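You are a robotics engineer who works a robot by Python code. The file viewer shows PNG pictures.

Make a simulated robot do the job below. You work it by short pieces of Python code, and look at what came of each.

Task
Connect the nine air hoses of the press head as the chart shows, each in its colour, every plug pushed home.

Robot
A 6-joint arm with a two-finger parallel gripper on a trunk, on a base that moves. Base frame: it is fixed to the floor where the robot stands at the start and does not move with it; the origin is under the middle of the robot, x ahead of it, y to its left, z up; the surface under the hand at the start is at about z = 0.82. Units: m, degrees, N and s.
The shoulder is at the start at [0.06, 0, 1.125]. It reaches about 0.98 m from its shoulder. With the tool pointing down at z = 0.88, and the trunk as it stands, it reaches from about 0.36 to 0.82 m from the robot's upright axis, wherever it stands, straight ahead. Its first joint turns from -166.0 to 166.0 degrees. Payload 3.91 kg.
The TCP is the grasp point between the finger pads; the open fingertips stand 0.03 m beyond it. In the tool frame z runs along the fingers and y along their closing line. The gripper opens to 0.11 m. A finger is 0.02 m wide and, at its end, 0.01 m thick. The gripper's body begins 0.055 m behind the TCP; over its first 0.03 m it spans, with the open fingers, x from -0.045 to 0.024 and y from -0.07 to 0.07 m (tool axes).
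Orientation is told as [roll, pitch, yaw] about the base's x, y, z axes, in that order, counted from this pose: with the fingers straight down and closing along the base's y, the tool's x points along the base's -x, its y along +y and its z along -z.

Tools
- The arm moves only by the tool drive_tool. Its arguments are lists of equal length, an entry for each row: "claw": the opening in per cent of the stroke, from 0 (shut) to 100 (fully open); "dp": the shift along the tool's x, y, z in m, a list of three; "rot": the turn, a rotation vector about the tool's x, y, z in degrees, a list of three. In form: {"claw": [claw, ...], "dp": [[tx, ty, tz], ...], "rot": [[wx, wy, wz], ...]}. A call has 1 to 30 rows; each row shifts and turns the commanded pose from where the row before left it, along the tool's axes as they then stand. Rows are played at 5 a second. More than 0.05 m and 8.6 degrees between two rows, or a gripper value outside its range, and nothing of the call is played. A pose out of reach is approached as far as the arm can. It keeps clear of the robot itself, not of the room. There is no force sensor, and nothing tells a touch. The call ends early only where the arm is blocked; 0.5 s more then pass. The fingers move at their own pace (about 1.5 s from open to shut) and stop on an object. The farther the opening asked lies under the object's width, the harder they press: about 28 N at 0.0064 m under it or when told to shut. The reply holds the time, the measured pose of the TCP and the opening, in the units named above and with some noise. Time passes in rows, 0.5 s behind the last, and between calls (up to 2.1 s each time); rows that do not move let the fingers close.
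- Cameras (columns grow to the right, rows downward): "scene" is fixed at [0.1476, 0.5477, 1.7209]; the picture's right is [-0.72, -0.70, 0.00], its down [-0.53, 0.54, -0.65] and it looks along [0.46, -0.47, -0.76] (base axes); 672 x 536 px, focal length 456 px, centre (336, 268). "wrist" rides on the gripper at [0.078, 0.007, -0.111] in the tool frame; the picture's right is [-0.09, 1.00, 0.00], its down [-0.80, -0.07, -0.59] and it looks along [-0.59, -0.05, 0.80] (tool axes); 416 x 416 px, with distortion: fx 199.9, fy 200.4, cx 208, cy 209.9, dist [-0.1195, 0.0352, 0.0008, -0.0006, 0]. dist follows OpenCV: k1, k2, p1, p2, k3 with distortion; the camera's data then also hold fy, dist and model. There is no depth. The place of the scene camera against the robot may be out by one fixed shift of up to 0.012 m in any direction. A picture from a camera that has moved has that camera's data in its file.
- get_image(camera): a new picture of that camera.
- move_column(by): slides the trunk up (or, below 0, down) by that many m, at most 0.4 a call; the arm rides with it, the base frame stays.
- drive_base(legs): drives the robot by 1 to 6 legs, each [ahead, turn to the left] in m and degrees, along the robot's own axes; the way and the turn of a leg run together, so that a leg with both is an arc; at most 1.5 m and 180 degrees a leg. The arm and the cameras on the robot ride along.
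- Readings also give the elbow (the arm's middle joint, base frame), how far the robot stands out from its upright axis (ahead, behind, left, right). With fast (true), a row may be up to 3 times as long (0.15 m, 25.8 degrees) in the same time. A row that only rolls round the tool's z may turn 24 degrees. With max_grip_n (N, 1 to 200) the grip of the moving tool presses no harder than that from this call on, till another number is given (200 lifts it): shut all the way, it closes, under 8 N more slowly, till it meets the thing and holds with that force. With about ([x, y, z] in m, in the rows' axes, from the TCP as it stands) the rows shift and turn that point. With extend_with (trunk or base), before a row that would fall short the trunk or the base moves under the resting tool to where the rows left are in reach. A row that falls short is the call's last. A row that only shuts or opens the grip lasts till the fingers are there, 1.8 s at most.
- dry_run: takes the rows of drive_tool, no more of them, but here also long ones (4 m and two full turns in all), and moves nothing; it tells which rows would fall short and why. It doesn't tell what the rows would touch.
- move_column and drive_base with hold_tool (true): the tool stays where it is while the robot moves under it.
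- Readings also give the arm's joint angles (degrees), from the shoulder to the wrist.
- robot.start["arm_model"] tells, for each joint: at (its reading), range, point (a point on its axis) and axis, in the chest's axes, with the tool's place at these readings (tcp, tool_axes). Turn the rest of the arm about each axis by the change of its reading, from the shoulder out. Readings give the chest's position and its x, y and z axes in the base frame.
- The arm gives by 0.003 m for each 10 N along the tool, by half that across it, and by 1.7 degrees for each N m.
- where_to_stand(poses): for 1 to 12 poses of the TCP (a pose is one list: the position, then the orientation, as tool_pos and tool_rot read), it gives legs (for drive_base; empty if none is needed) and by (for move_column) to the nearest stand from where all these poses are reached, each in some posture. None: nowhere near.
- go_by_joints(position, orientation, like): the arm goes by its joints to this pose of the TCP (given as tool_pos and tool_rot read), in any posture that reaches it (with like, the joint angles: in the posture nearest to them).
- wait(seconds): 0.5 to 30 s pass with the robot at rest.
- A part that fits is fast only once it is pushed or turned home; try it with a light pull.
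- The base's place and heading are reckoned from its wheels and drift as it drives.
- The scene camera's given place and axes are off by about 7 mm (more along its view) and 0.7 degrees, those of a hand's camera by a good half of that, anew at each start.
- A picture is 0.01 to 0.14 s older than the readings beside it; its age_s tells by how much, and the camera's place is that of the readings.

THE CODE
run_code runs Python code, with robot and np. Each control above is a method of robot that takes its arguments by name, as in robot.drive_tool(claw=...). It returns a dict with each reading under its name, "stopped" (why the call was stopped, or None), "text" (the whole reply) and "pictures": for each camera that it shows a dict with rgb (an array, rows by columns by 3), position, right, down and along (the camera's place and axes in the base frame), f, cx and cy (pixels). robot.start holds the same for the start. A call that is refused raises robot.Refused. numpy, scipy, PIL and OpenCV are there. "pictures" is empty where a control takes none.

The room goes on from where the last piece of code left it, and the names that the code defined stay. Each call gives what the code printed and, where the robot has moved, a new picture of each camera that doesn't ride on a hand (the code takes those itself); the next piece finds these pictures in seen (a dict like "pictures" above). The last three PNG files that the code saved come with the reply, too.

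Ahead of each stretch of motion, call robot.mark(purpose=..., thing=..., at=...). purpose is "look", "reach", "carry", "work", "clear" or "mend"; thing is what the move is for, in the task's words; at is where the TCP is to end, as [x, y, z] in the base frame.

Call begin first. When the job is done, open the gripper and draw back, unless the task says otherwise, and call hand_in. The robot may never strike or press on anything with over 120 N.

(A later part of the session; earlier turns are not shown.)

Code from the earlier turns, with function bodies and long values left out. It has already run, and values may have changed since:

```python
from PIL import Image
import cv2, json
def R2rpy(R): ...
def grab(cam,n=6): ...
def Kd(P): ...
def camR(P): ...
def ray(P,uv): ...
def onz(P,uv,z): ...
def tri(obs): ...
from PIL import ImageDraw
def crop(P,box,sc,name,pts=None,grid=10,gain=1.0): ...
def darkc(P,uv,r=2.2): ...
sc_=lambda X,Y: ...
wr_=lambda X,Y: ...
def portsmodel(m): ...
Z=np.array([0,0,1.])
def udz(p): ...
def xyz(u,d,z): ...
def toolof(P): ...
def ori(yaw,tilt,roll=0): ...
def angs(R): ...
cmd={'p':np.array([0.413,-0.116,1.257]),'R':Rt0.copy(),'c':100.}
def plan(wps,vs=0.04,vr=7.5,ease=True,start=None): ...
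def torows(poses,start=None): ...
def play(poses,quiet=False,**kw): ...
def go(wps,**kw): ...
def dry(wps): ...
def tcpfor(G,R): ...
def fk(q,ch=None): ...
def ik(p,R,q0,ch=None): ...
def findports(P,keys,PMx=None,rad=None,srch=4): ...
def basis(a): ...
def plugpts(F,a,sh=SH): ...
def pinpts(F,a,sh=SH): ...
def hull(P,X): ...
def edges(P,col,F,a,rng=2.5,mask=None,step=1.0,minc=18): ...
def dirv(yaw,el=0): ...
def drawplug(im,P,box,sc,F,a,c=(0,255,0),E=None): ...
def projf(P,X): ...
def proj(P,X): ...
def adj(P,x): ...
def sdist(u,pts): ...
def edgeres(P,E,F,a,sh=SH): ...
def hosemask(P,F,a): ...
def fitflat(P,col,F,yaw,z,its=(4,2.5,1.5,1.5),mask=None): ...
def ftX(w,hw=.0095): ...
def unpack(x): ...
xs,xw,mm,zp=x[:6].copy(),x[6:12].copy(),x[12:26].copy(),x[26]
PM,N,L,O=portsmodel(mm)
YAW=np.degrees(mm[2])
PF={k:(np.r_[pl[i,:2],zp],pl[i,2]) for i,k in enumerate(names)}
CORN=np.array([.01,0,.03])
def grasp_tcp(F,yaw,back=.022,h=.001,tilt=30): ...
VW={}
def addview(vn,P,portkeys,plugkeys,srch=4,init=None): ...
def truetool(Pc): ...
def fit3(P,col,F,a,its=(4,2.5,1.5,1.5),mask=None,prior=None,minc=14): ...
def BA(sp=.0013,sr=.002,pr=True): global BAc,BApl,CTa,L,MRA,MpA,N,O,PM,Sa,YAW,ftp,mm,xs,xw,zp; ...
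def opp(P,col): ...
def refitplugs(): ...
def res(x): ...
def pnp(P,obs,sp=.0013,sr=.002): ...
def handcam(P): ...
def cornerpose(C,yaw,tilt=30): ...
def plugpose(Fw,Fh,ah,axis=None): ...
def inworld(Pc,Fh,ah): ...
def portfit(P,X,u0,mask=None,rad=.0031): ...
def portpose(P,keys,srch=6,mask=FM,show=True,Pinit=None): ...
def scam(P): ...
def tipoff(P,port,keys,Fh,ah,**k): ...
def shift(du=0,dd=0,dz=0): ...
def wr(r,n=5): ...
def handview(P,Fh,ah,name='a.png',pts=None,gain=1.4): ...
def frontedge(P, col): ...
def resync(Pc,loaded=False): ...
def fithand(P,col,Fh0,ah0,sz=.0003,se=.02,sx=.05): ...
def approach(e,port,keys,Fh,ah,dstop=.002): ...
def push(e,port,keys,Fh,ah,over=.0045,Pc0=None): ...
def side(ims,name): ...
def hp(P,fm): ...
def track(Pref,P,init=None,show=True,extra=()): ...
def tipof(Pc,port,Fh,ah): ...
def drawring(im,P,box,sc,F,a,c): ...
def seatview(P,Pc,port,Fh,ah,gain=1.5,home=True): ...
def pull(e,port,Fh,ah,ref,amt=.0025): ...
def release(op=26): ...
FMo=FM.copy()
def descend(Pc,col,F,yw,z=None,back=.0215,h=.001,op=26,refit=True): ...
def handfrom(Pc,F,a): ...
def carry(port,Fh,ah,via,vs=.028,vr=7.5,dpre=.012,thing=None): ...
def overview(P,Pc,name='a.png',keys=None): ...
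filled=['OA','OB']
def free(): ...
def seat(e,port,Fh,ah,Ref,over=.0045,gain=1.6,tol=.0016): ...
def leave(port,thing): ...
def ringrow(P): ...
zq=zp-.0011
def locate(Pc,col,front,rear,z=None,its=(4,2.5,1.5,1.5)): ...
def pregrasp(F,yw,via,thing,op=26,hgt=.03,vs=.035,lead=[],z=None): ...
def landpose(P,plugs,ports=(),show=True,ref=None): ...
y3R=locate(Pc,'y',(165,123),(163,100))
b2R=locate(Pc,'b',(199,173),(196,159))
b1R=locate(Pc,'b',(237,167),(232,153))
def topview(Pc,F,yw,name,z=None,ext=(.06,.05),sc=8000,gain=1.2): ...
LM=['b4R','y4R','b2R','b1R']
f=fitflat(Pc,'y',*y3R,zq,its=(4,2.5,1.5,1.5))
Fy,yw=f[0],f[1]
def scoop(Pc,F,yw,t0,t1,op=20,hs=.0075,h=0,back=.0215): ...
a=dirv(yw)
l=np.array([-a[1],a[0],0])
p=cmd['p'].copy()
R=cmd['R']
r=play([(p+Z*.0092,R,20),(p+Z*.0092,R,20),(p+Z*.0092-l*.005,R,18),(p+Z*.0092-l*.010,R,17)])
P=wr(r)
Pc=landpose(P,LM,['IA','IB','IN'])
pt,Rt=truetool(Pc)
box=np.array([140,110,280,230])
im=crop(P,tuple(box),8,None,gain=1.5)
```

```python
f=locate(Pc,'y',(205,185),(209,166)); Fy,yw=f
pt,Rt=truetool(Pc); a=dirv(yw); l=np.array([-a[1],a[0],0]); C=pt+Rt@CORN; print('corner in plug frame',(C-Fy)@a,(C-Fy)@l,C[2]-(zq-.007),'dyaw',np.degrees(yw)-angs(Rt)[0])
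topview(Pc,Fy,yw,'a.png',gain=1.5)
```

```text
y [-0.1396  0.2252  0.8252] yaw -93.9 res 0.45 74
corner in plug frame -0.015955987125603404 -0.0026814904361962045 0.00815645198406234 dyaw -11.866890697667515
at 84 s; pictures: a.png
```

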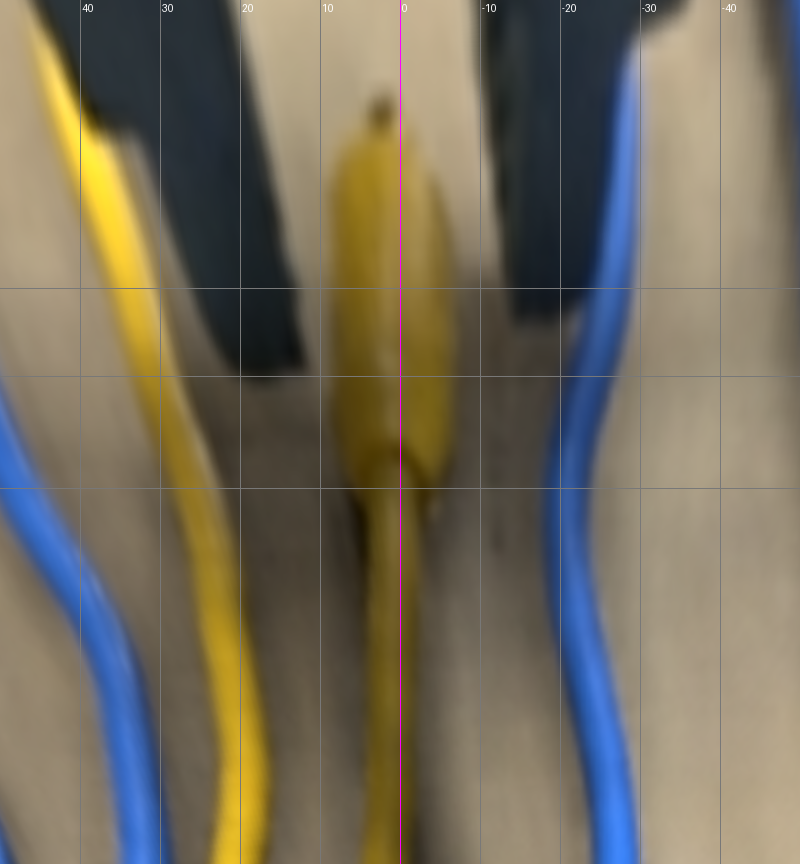

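```python
cmd['p']=pt; g,R=grasp_tcp(Fy,yw,back=.0215,h=0); g=g+l*.0027
robot.mark(purpose="reach",thing="right plug of the yellow hose from HEEL PAD B",at=[float(v) for v in g])
r=play(plan([(g+Z*.009,R,16)],vs=.02,vr=6,ease=False))
P=wr(r); Pc=landpose(P,LM,['IA','IB','IN']); pt,Rt=truetool(Pc)
f=fitflat(Pc,'y',Fy,yw,zq,its=(3,2.5,1.5,1.5)); Fy,yw=f[0],f[1]; a=dirv(yw); l=np.array([-a[1],a[0],0]); C=pt+Rt@CORN; print('corner in plug frame',(C-Fy)@a,(C-Fy)@l,C[2]-(zq-.007),'dyaw',np.degrees(yw)-angs(Rt)[0])
box=np.array([140,110,280,230]); im=crop(P,tuple(box),8,None,gain=1.5)
w=r['grip_width']/2+.0007; d=ImageDraw.Draw(im)
for sg in(1,-1):
    Q=np.array([C+Rt[:,1]*sg*y+a*s for y,s in((w,-.003),(w+.0095,-.003),(w+.0095,.008),(w,.008),(w,-.003))]); Q[:,2]=zq-.004; d.line([tuple(v) for v in (proj(Pc,Q)+.5-box[:2])*8],fill=(0,255,0))
im.save('a.png')
```

```text
t 84.8 pos [0.5609, -0.063, 0.8577] err mm [-0.9 -0.4 -0.5] rot err [-0.15 -0.3  -0.09] grip 0.0178 J [-4.5, 23.9, 0.0, 108.0, -36.9, 55.4, 115.3] chest [0.0003, -0.0009, 0.9041]
pnp dx [ 1.6 -0.1 -1.4] {'b4R': [1.79, -0.45], 'y4R': [-0.61, 0.54], 'b2R': [-0.17, -0.22], 'b1R': [-0.24, -0.42]}
corner in plug frame -0.022410983895557898 0.0015718799814746455 0.008938825574730802 dyaw 0.6313400483079903
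at 85 s; pictures: scene, a.png
```

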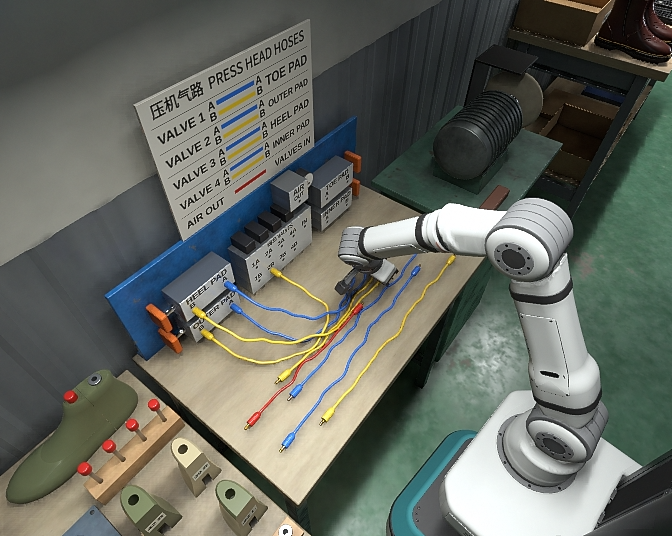

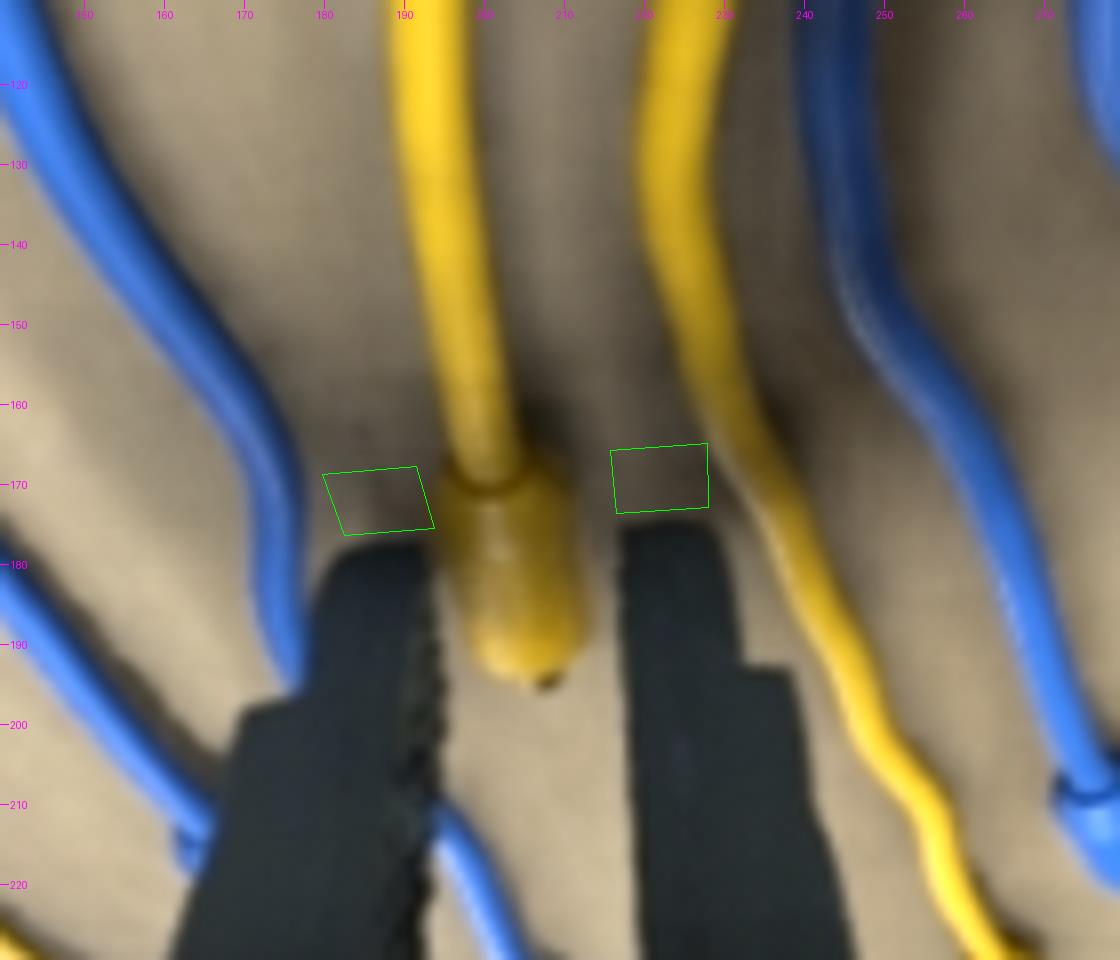

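```python
p=cmd['p']-l*.0007+a*.0007; R=cmd['R']
r=play([(p-Z*.005,R,16),(p-Z*.009,R,16),(p-Z*.009,R,0)])
P=wr(r); Pc=landpose(P,LM,['IA','IB','IN']); Fh,ah=handfrom(Pc,Fy,dirv(yw))
seatview(P,None,None,Fh,ah,1.8,home=False).save('a.png')
```

```text
t 86.1 pos [0.5611, -0.0622, 0.8503] err mm [-0.1  1.1  1.1] rot err [ 0.05 -0.1   0.09] grip 0.0138 J [-4.4, 24.7, 0.0, 108.3, -37.6, 54.5, 116.1] chest [0.0002, -0.0009, 0.9041]
pnp dx [ 1.7  0.5 -0.9] {'b4R': [0.47, 0.12], 'b2R': [0.2, -0.16], 'b1R': [0.07, -0.4]}
true-cmd [1.  0.9 0.7] in hand [21.8 -1.6  6.4] [0.5 0.2]
at 86 s; pictures: scene, a.png
```

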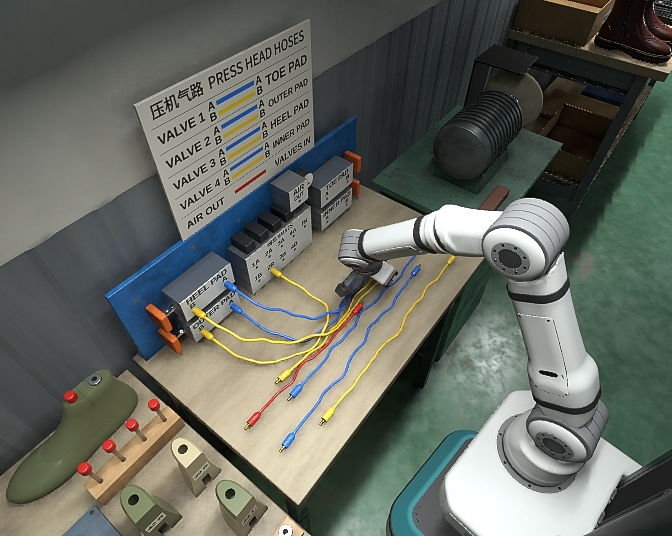

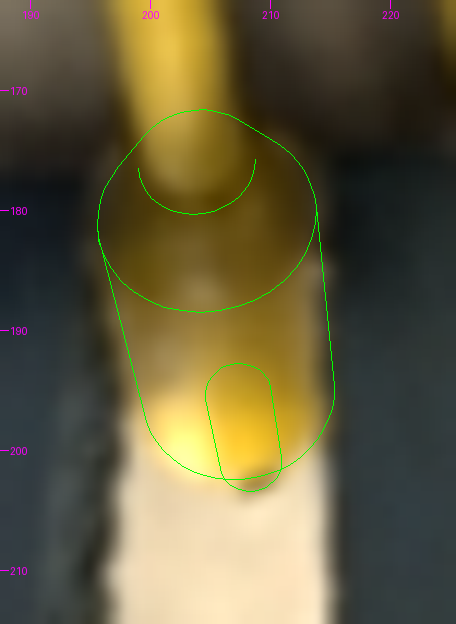

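```python
Fh=Fh+np.array([.0006,0,-.0003]); cmd['p']=truetool(Pc)[0]
P=carry('3B',Fh,ah,[(-.112,.212,.865,-80),(-.065,.135,.885,-36),(-.006,.072,.866,-3)],thing="yellow hose plug")
e,Pc=tipoff(P,'3B',free(),Fh,ah); Ref=Pc; VW['W27']=dict(P=P,ports=Pc['ob'],plugs={},sig=.12)
overview(P,Pc); seatview(P,Pc,'3B',Fh,ah,1.5,home=False).save('b.png')
```

```text
t 89.5 pos [0.7135, 0.0668, 0.8821] err mm [-1.4 -0.7  1.4] rot err [-0.21  0.32  0.09] grip 0.0138 J [-5.6, 29.0, 0.0, 95.5, 1.3, 25.5, -1.8] chest [0.0003, -0.0008, 0.9041]
skip 4B [ 1.27  0.03 70.83]
pnp dx [ 0.8  0.5 -1.7] {'1B': [-0.0, 0.04], '3B': [-0.01, -0.07], 'IA': [0.01, 0.03]}
tip-port u,d,z mm [-0.93 15.47  0.16] axis [-0.1  0.3]
at 90 s; pictures: scene, a.png, b.png
```

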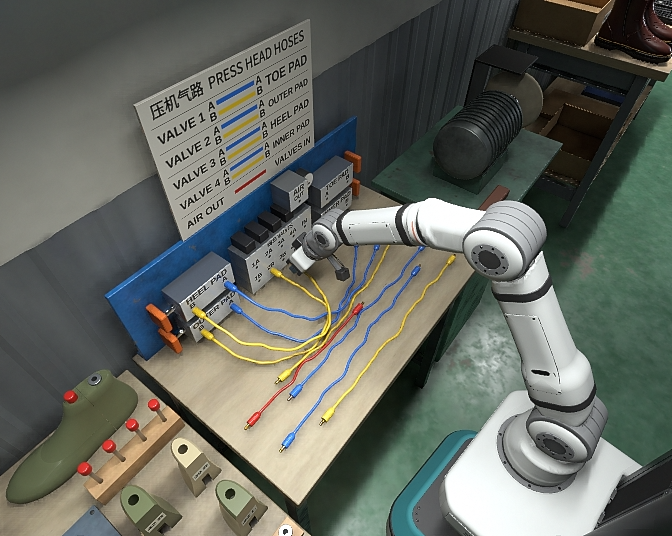

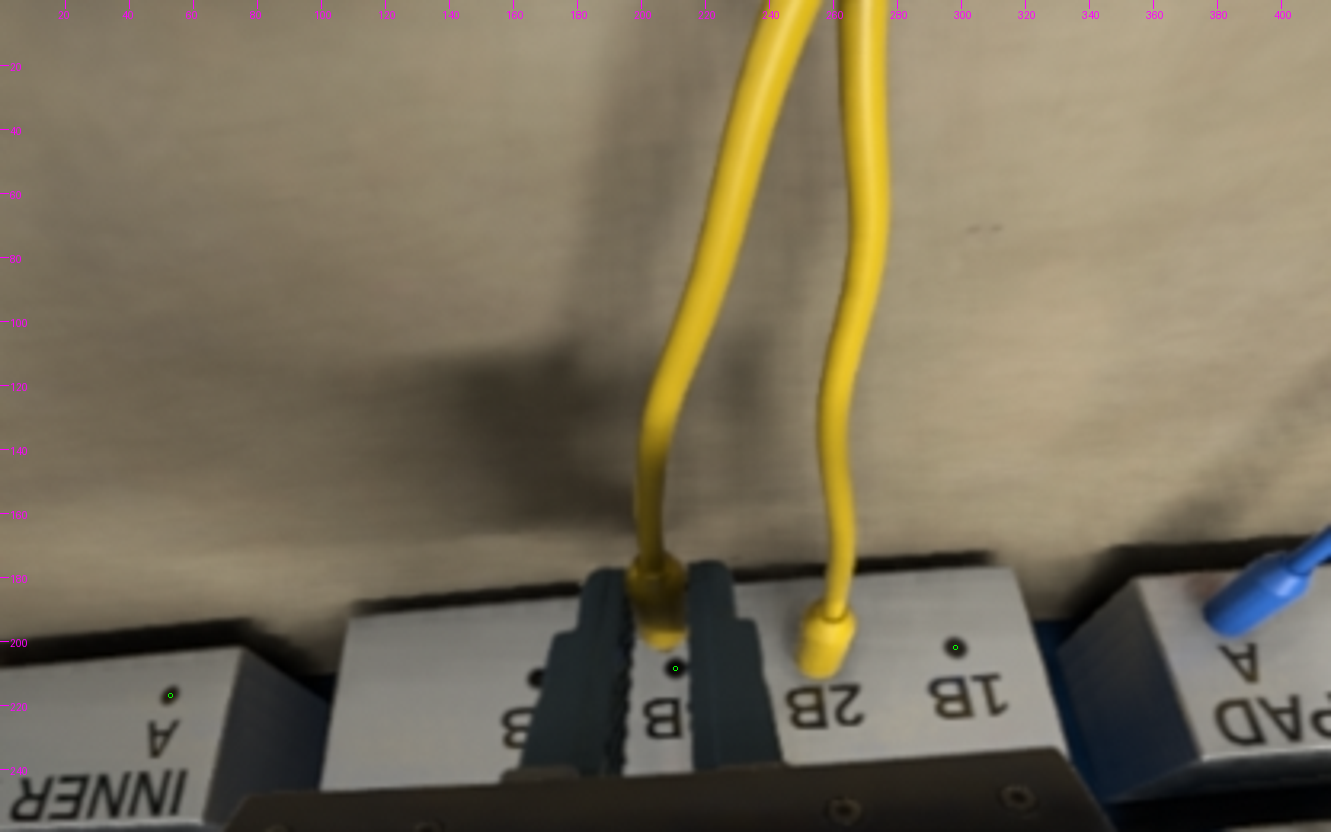

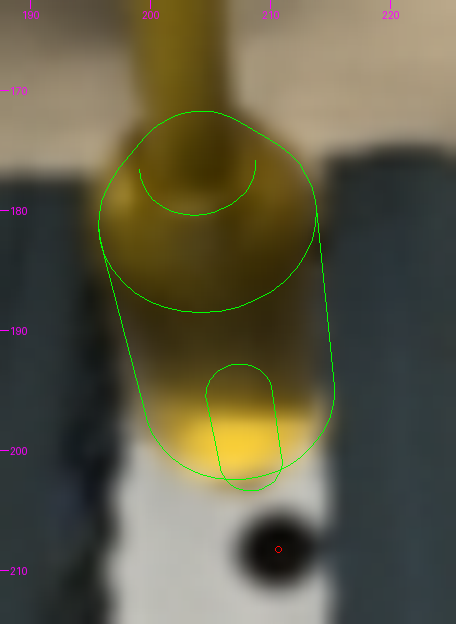

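```python
e,Pc,P=seat(e,'3B',Fh,ah,Ref)
S1=scam(grab('scene',5)); crop(S1,(180,190,440,440),4.5,'b.png')
```

```text
tip-port u,d,z mm [-0.56  3.38 -0.34] axis [-0.1  0.3]
tip-port u,d,z mm [  0.4  -14.22  -0.11] axis [-0.2 -0.6]
pushed: commanded d -17.5 measured -14.2 grip 0.0138 chest [-0.0003, -0.001, 0.9041]
track dx [-0.9 -0.3 -0.3] rms 0.026 {'1B': 1720, '2B': 705, '3B': 139, '4B': 514, 'OA': 490, 'IA': 1720}
tip-port u,d,z mm [  0.4  -14.34   0.  ] axis [-0.1  0.3]
pulled: commanded d -11.7 measured -14.3 grip 0.0138 chest [0.0006, -0.0009, 0.9041]
at 92 s; pictures: scene, a.png, b.png
```

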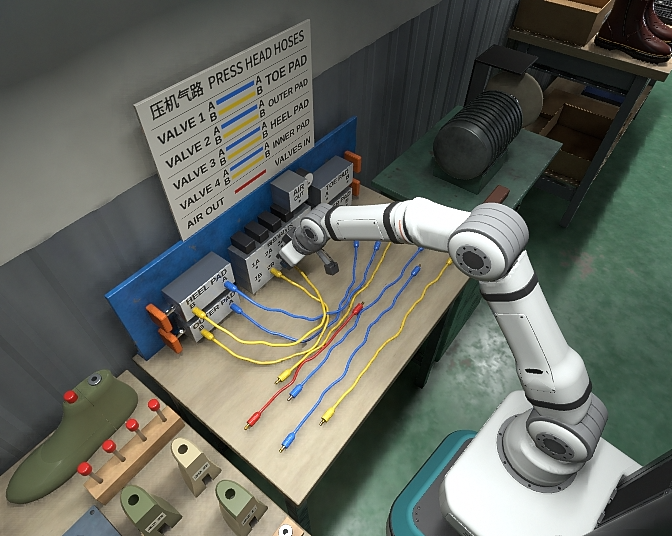

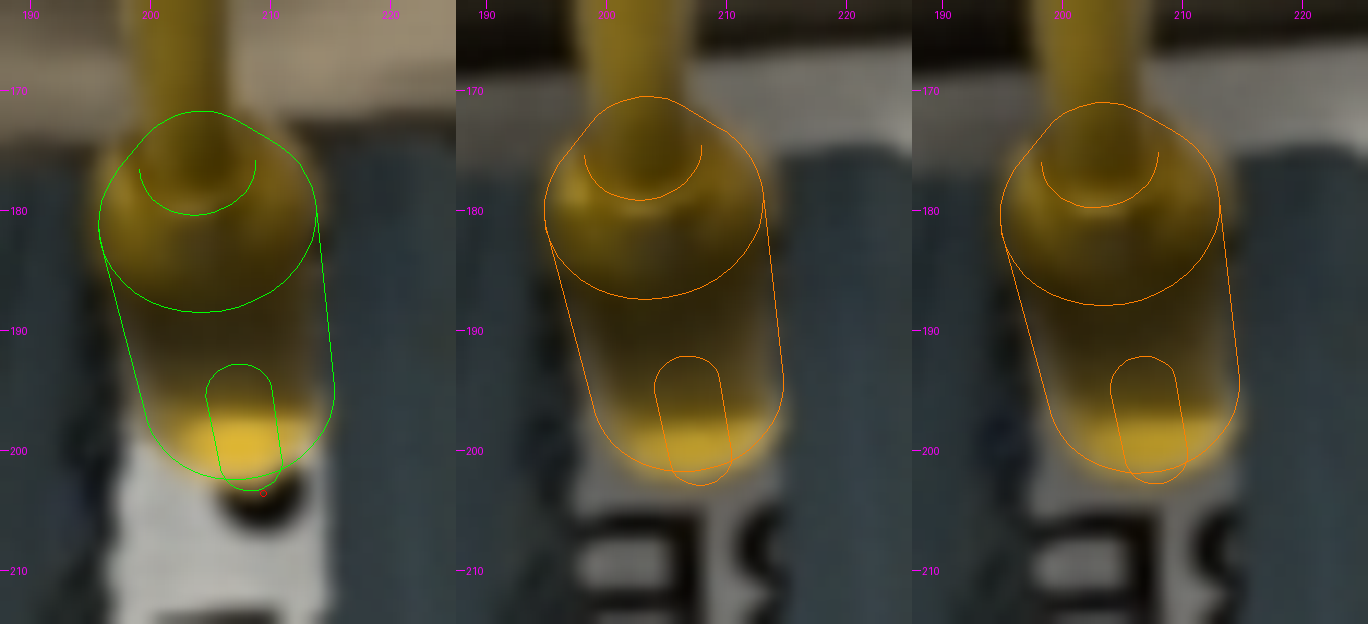

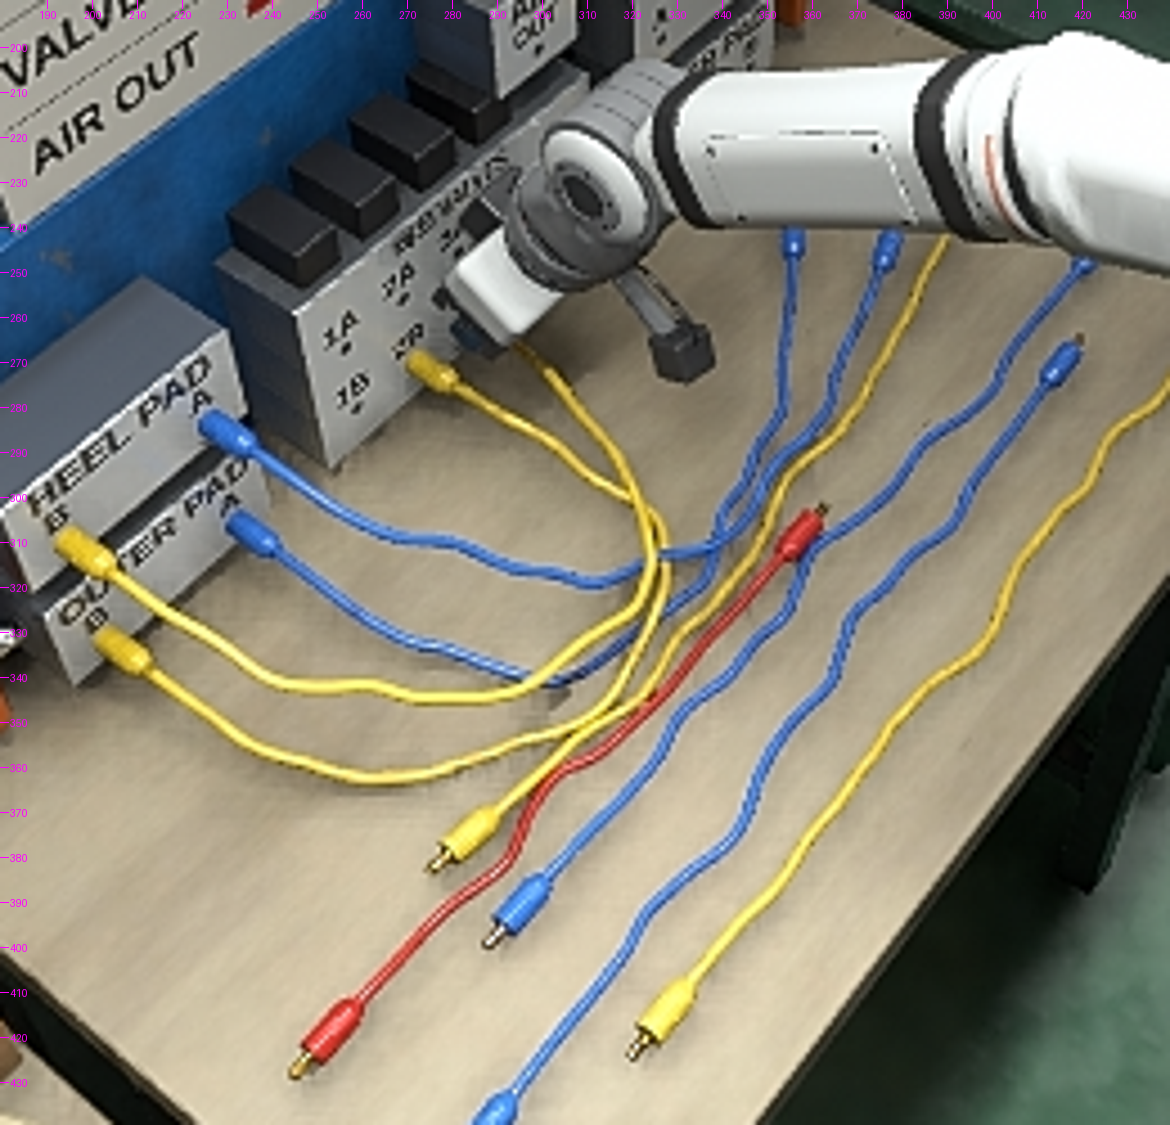

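```python
filled.append('3B')
def landpose(P,plugs,ports=(),show=True):
    Pa=adj(P,xw); Pa['dx']=np.zeros(3); Pa['res']=[]
    for it in range(2):
        obs=[];nm=[]
        for k in plugs:
            try: f=fitflat(Pa,k[0],PF[k][0],PF[k][1],PF[k][0][2],its=(5,4,2.5,1.5) if it==0 else (2.5,1.5))
            except Exception: f=None
            if f is None or len(f[2])<18 or f[3]>.9: continue
            X=PF[k][0]-dirv(PF[k][1])*.012; obs.append((X,proj(Pa,f[0]-dirv(f[1])*.012),.3+.0006*200/np.linalg.norm(X-Pa['position']))); nm.append(k)
        if it==1 and ports:
            try:
                ob=portpose(P,ports,srch=3,mask=FMo,show=False,Pinit=Pa)['ob']
                for k in ob: obs.append((PM[k],ob[k],.2)); nm.append(k)
            except Exception as ex: pass
        while obs:
            Pa=pnp(P,obs,sp=.0013); z=np.linalg.norm(Pa['res'],axis=1)/np.array([o[2] for o in obs])
            if z.max()<2.5: break
            i=z.argmax(); obs.pop(i); nm.pop(i)
    if show: print('pnp dx',(Pa['dx']*1e3).round(1),{k:e.round(2).tolist() for k,e in zip(nm,Pa['res'])})
    return Pa
def lanes(P,Pc,F,yw,op,t=0,name='a.png',gain=1.4,back=.0215):
    box=np.array([140,100,280,220]); im=crop(P,tuple(box),6,None,gain=gain); drawplug(im,Pc,box,6,F,dirv(yw)); d=ImageDraw.Draw(im)
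    a=dirv(yw); l=np.array([-a[1],a[0],0]); w=op*.0011/2+.0007; C=F-a*back+l*t
    for sg in(1,-1):
        Q=np.array([C+l*sg*y+a*s for y,s in((w,-.003),(w+.0095,-.003),(w+.0095,.009),(w,.009),(w,-.003))]); Q[:,2]=zq-.004; d.line([tuple(v) for v in (proj(Pc,Q)+.5-box[:2])*6],fill=(255,0,255))
    side([im,topview(Pc,F,yw,None,sc=6000,gain=gain)],name)
up=leave('3B','yellow plug')
P=pregrasp(*b2R,[(-.07,.10,.905,-28),(-.185,.14,.875,-64)],"right plug of the blue hose from HEEL PAD A",op=19,hgt=.025,lead=[(up,cmd['R'],26)])
LM=['b4R','y4R','b3R','b1R']; Pc=landpose(P,LM,['IA','IB','IN'])
f=fitflat(Pc,'b',*b2R,zq,its=(5,4,2.5,1.5,1.5)); print(udz(f[0]),np.degrees(f[1])-YAW,f[3]); Fy,yw=f[0],f[1]
lanes(P,Pc,Fy,yw,19,t=.002)
```

```text
t 96.0 pos [0.6439, -0.1439, 0.8727] err mm [ 3.4 -1.4 -1.5] rot err [ 0.2  -0.5   0.09] grip 0.021 J [5.7, 28.1, 0.0, 98.5, -37.5, 43.3, 83.9] chest [0.0004, -0.0009, 0.9041]
pnp dx [ 1.4  0.7 -0.7] {'b4R': [-0.68, -0.46], 'y4R': [1.2, 1.01], 'b3R': [-0.19, 0.04], 'b1R': [-1.14, 0.51], 'IA': [-0.01, -0.14], 'IB': [0.1, 0.08]}
[-0.2258  0.1417  0.8252] -69.76784758020311 0.3232071606209043
at 96 s; pictures: scene, a.png
```

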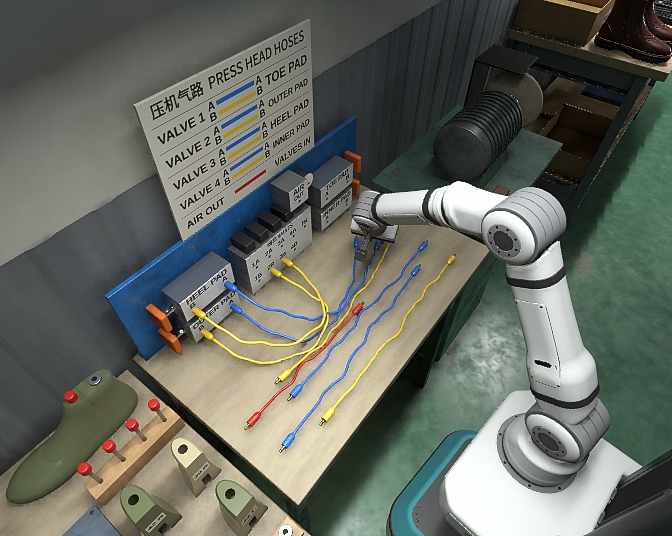

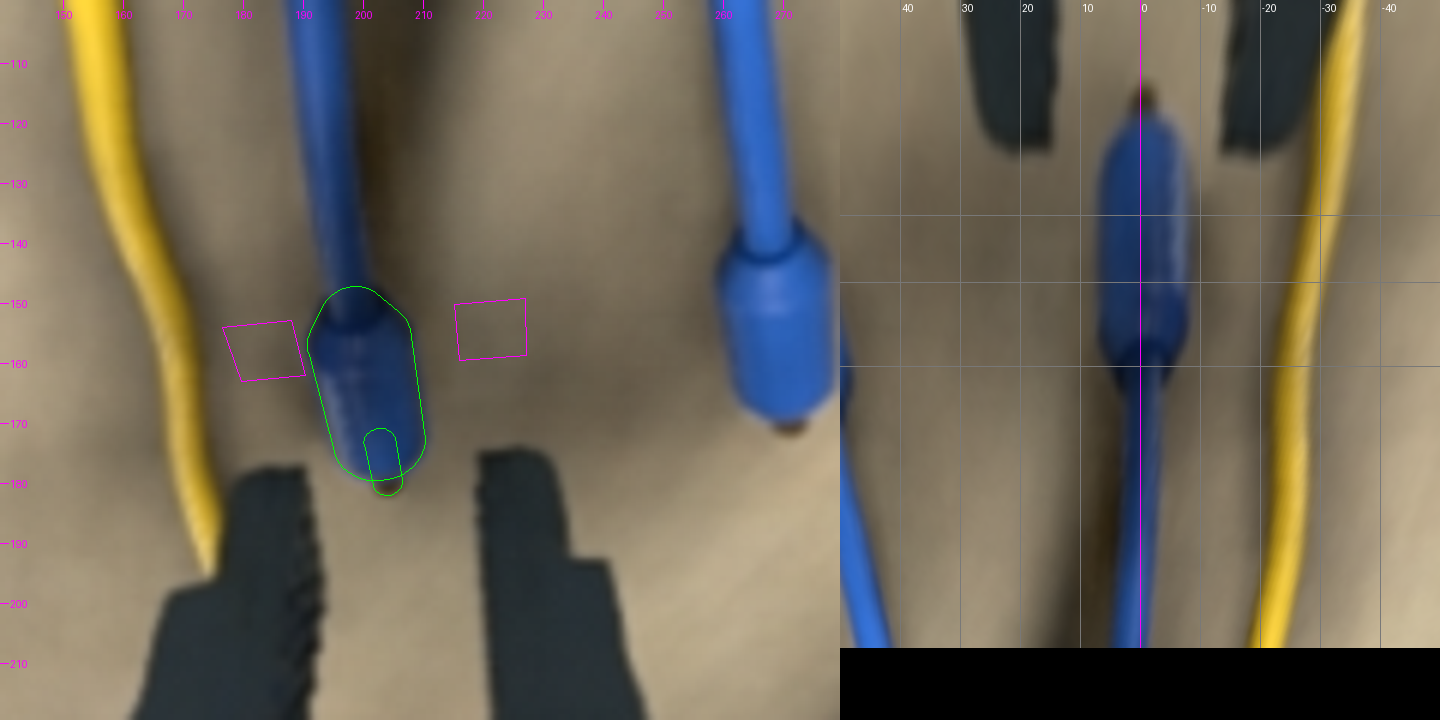

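```python
def descend(Pc,F,yw,op,t=0,back=.0215,h=0):
    pt,Rt=truetool(Pc); cmd['p']=pt; g,R=grasp_tcp(F,yw,back=back,h=h); g=g+R[:,1]*t; dz=pt[2]-g[2]
    r=play([(g+Z*dz*.55,R,op),(g+Z*dz*.17,R,op),(g,R,op),(g,R,0)]); return r
r=descend(Pc,Fy,yw,19,t=.001)
P=wr(r); Pc=landpose(P,LM,['IA','IB','IN']); Fh,ah=handfrom(Pc,Fy,dirv(yw))
seatview(P,None,None,Fh,ah,1.8,home=False).save('a.png')
```

```text
t 97.5 pos [0.6391, -0.1421, 0.8508] err mm [-2.5 -0.8  1.6] rot err [-0.25 -0.5   0.09] grip 0.0137 J [5.7, 29.2, 0.0, 100.5, -39.7, 40.6, 86.3] chest [0.0003, -0.0009, 0.9041]
pnp dx [ 0.8 -0.1 -1.2] {'b4R': [-0.66, -0.78], 'y4R': [1.13, 0.83], 'b3R': [0.01, -0.14], 'b1R': [-1.05, 0.25], 'IA': [0.03, -0.03]}
true-cmd [-1.4 -0.9  1.1] in hand [21.6  0.6  6.1] [0.  0.5]
at 98 s; pictures: scene, a.png
```

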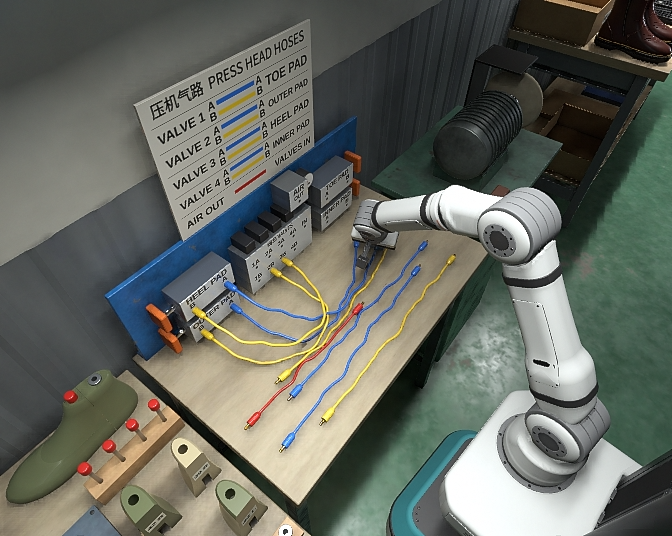

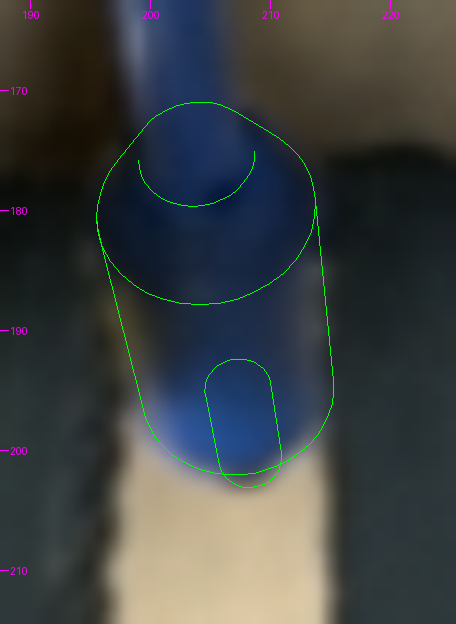

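```python
cmd['p']=truetool(Pc)[0]
P=carry('3A',Fh,ah,[(-.192,.145,.868,-60),(-.11,.115,.91,-28),(-.015,.07,.908,-2)],thing="blue hose plug")
e,Pc=tipoff(P,'3A',free(),Fh,ah); Ref=Pc; VW['W28']=dict(P=P,ports=Pc['ob'],plugs={},sig=.12)
overview(P,Pc); seatview(P,Pc,'3A',Fh,ah,1.5,home=False).save('b.png')
```

```text
t 100.6 pos [0.7131, 0.0669, 0.9352] err mm [-2.8 -0.7  4.2] rot err [-0.27  0.33  0.52] grip 0.0137 J [-5.6, 26.1, 0.0, 91.4, 1.4, 32.9, -1.5] chest [0.0004, -0.0008, 0.9041]
pnp dx [ 0.5 -0.8 -0.9] {'1A': [-0.0, -0.02], '1B': [-0.03, -0.05], '2A': [0.01, 0.05], '3A': [0.01, 0.07], '4A': [0.01, -0.03], '4B': [-0.04, -0.08], 'IN': [-0.01, 0.01], 'IA': [0.05, 0.04], 'TA': [-0.01, -0.0]}
tip-port u,d,z mm [ 0.26 15.24  2.18] axis [-0.2  0.2]
at 101 s; pictures: scene, a.png, b.png
```

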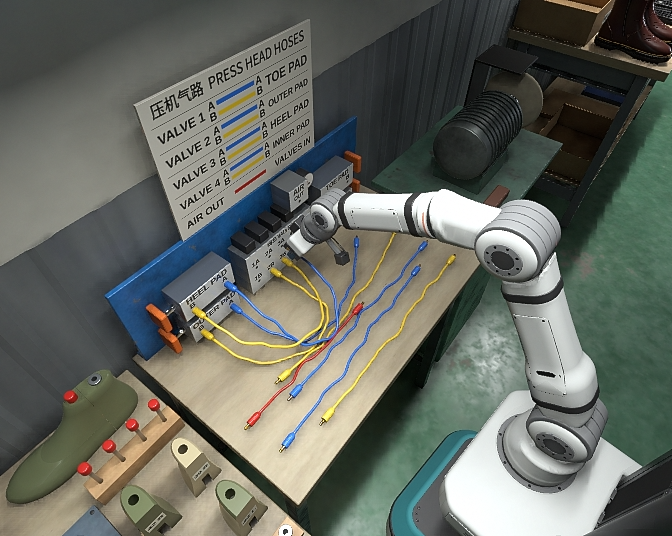

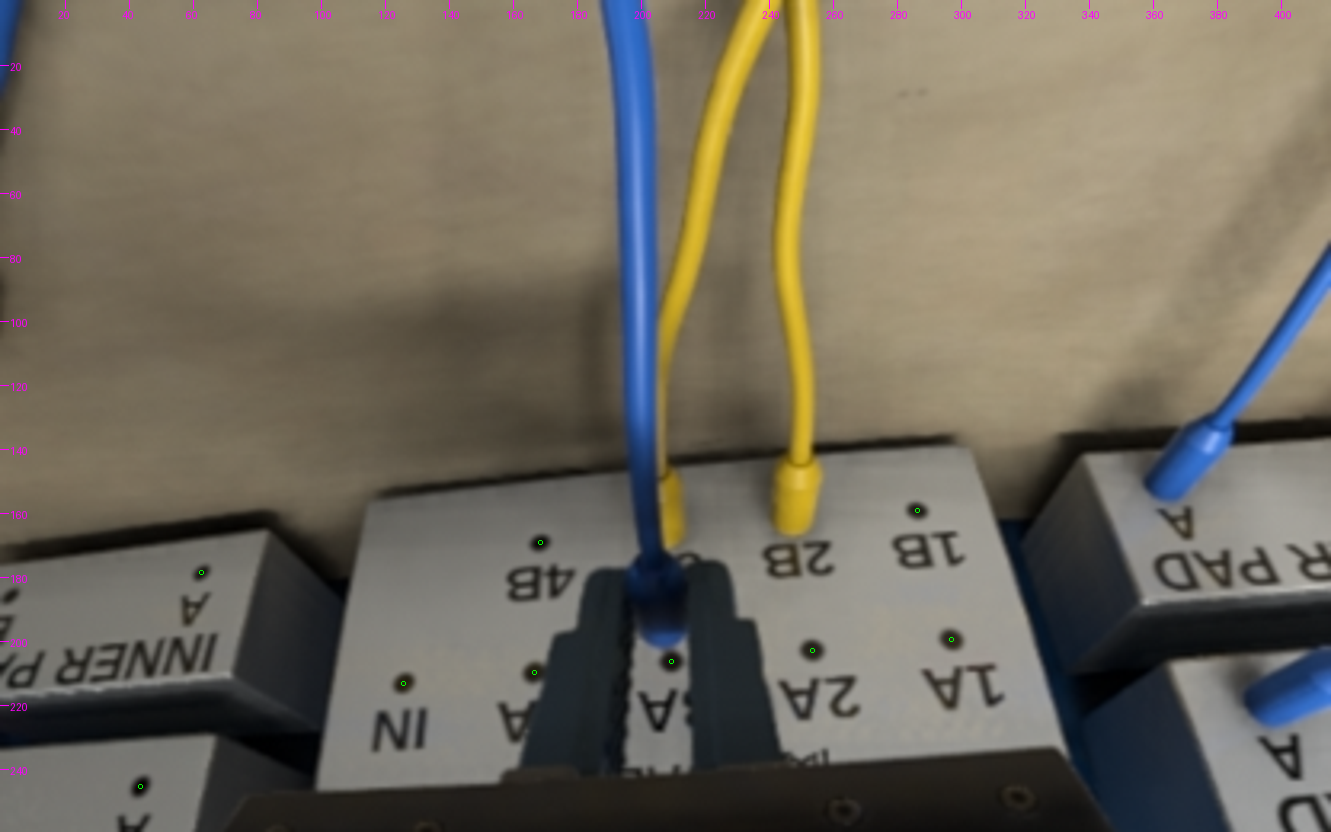

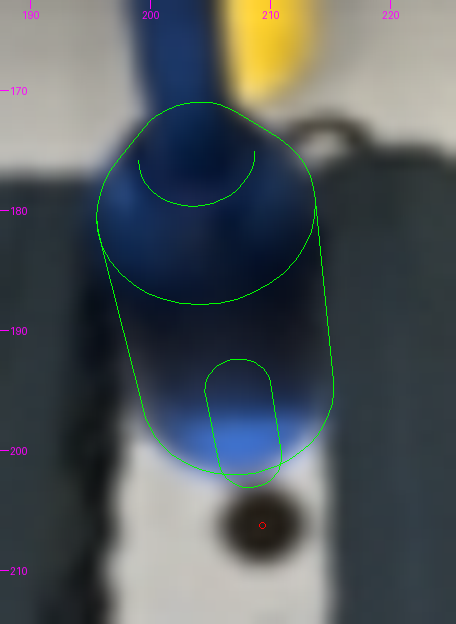

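```python
e,Pc,P=seat(e,'3A',Fh,ah,Ref)
S1=scam(grab('scene',5)); crop(S1,(180,190,440,440),4.5,'b.png')
b1R=locate(S1,'b',(356.5,236.5),(356,247),its=(2,1.5,1.5))
```

```text
tip-port u,d,z mm [-0.2   1.36  0.72] axis [-0.2  0.2]
tip-port u,d,z mm [  0.39 -13.86  -0.51] axis [-0.3 -0.4]
pushed: commanded d -17.5 measured -13.9 grip 0.0137 chest [-0.0004, -0.001, 0.9041]
track dx [-0.3 -0.4 -1.5] rms 0.021 {'1A': 1504, '1B': 1720, '2A': 1350, '2B': 985, '3A': 185, '3B': 102, '4A': 596, '4B': 1490, 'IN': 1720, 'OA': 915, 'HA': 111, 'IA': 1720, 'TA': 207}
tip-port u,d,z mm [  0.39 -13.88  -0.43] axis [-0.2  0.2]
pulled: commanded d -11.4 measured -13.9 grip 0.0137 chest [-0.0004, -0.0003, 0.9062]
b [-0.1985  0.0877  0.8252] yaw -54.9 res 0.1 22
at 103 s; pictures: scene, a.png, b.png
```

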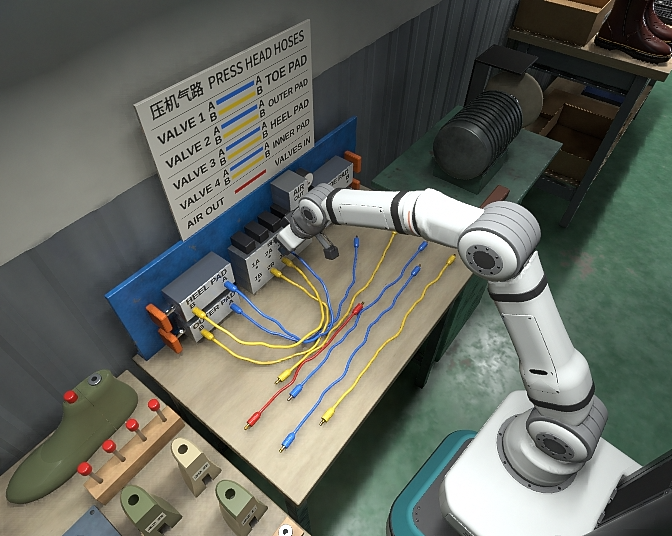

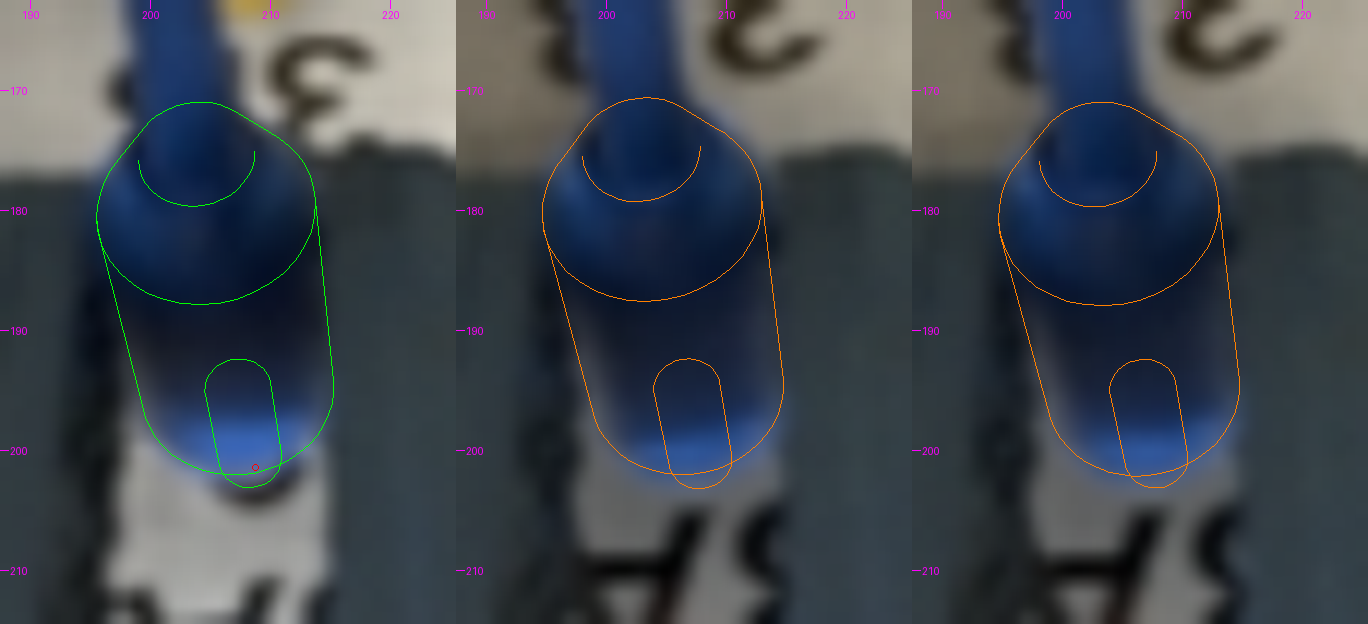

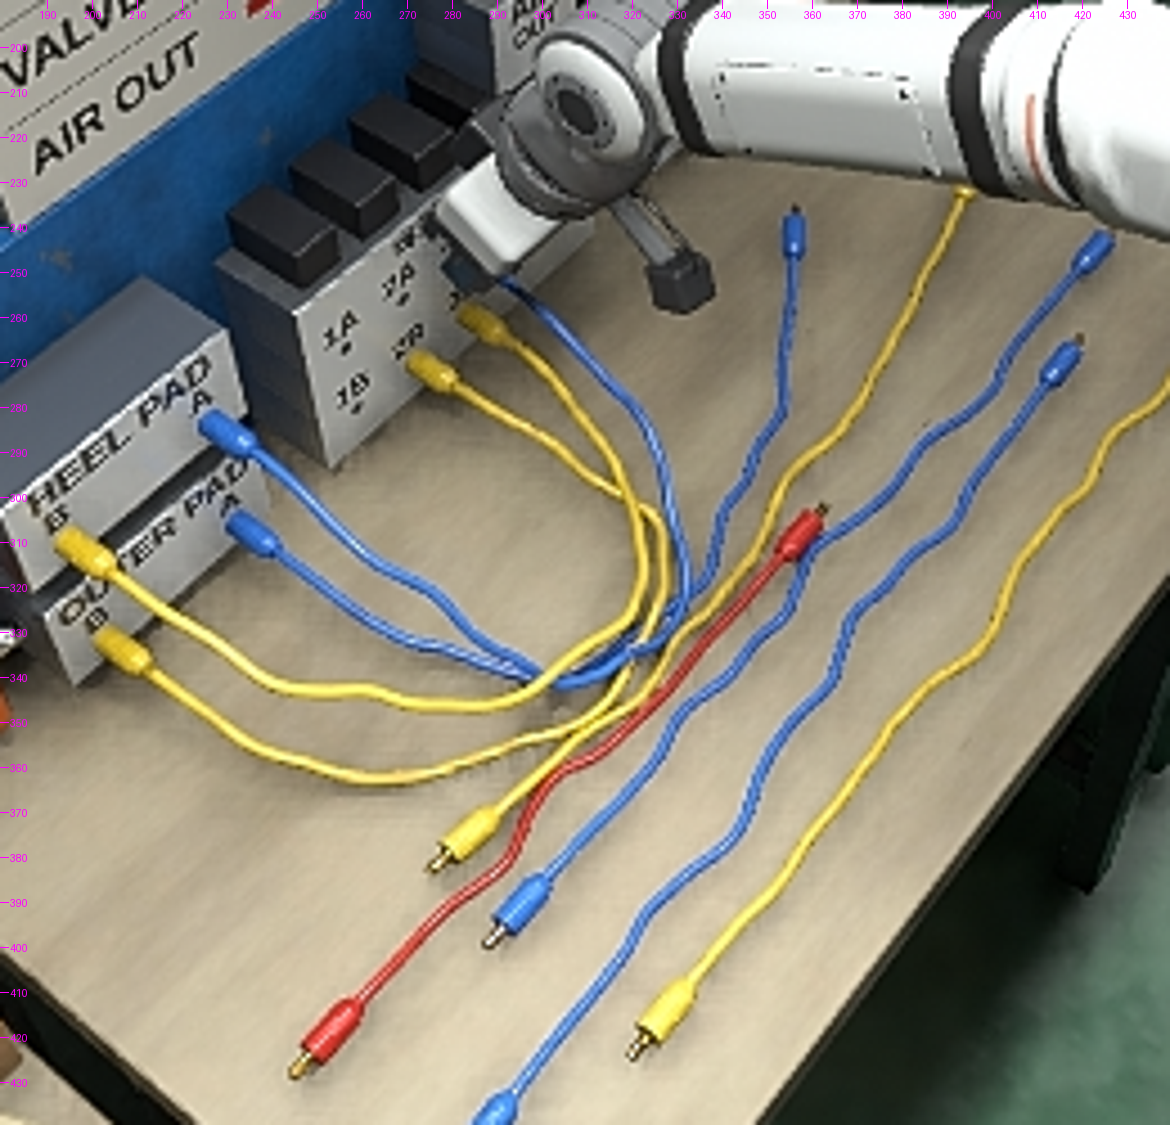

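```python
filled.append('3A')
up=leave('3A','blue plug')
P=pregrasp(*b1R,[(-.085,.08,.935,-22),(-.165,.098,.875,-50)],"right plug of the blue hose from OUTER PAD A",op=24,hgt=.025,lead=[(up,cmd['R'],26)])
LM=['b4R','y4R','b3R']; Pc=landpose(P,LM,['IA','IB','IN'])
f=fitflat(Pc,'b',*b1R,zq,its=(5,4,2.5,1.5,1.5)); print(udz(f[0]),np.degrees(f[1])-YAW,f[3]); Fy,yw=f[0],f[1]
lanes(P,Pc,Fy,yw,24,name='b.png')
if f[3]<.6 and np.linalg.norm(Fy-b1R[0])<.004:
    r=descend(Pc,Fy,yw,24)
    P=wr(r); Pc=landpose(P,LM,['IA','IB','IN']); Fh,ah=handfrom(Pc,Fy,dirv(yw))
    seatview(P,None,None,Fh,ah,1.8,home=False).save('a.png')
```

```text
t 106.9 pos [0.6863, -0.1126, 0.8715] err mm [ 1.1 -0.1 -2.7] rot err [0.19 0.   0.35] grip 0.0267 J [3.8, 30.4, 0.0, 94.8, -34.5, 37.5, 69.0] chest [-0.0008, -0.0002, 0.9062]
pnp dx [ 0.8  1.2 -1.2] {'b3R': [0.14, 0.11], 'IA': [0.02, -0.04]}
[-0.1982  0.0884  0.8252] -55.24752294217188 0.28656640667732136
t 108.5 pos [0.6853, -0.112, 0.851] err mm [0.7 0.2 1.8] rot err [ 0.03 -0.2   0.26] grip 0.0139 J [3.7, 31.6, 0.0, 96.4, -36.7, 35.6, 72.2] chest [-0.0007, -0.0003, 0.9062]
pnp dx [ 1.6 -0.2 -1.3] {'b3R': [0.44, 0.5], 'IA': [-0.0, -0.05]}
true-cmd [-1.2  1.8  1.2] in hand [23.8 -0.6  5.9] [-0.2  0.3]
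at 109 s; pictures: scene, b.png, a.png
```

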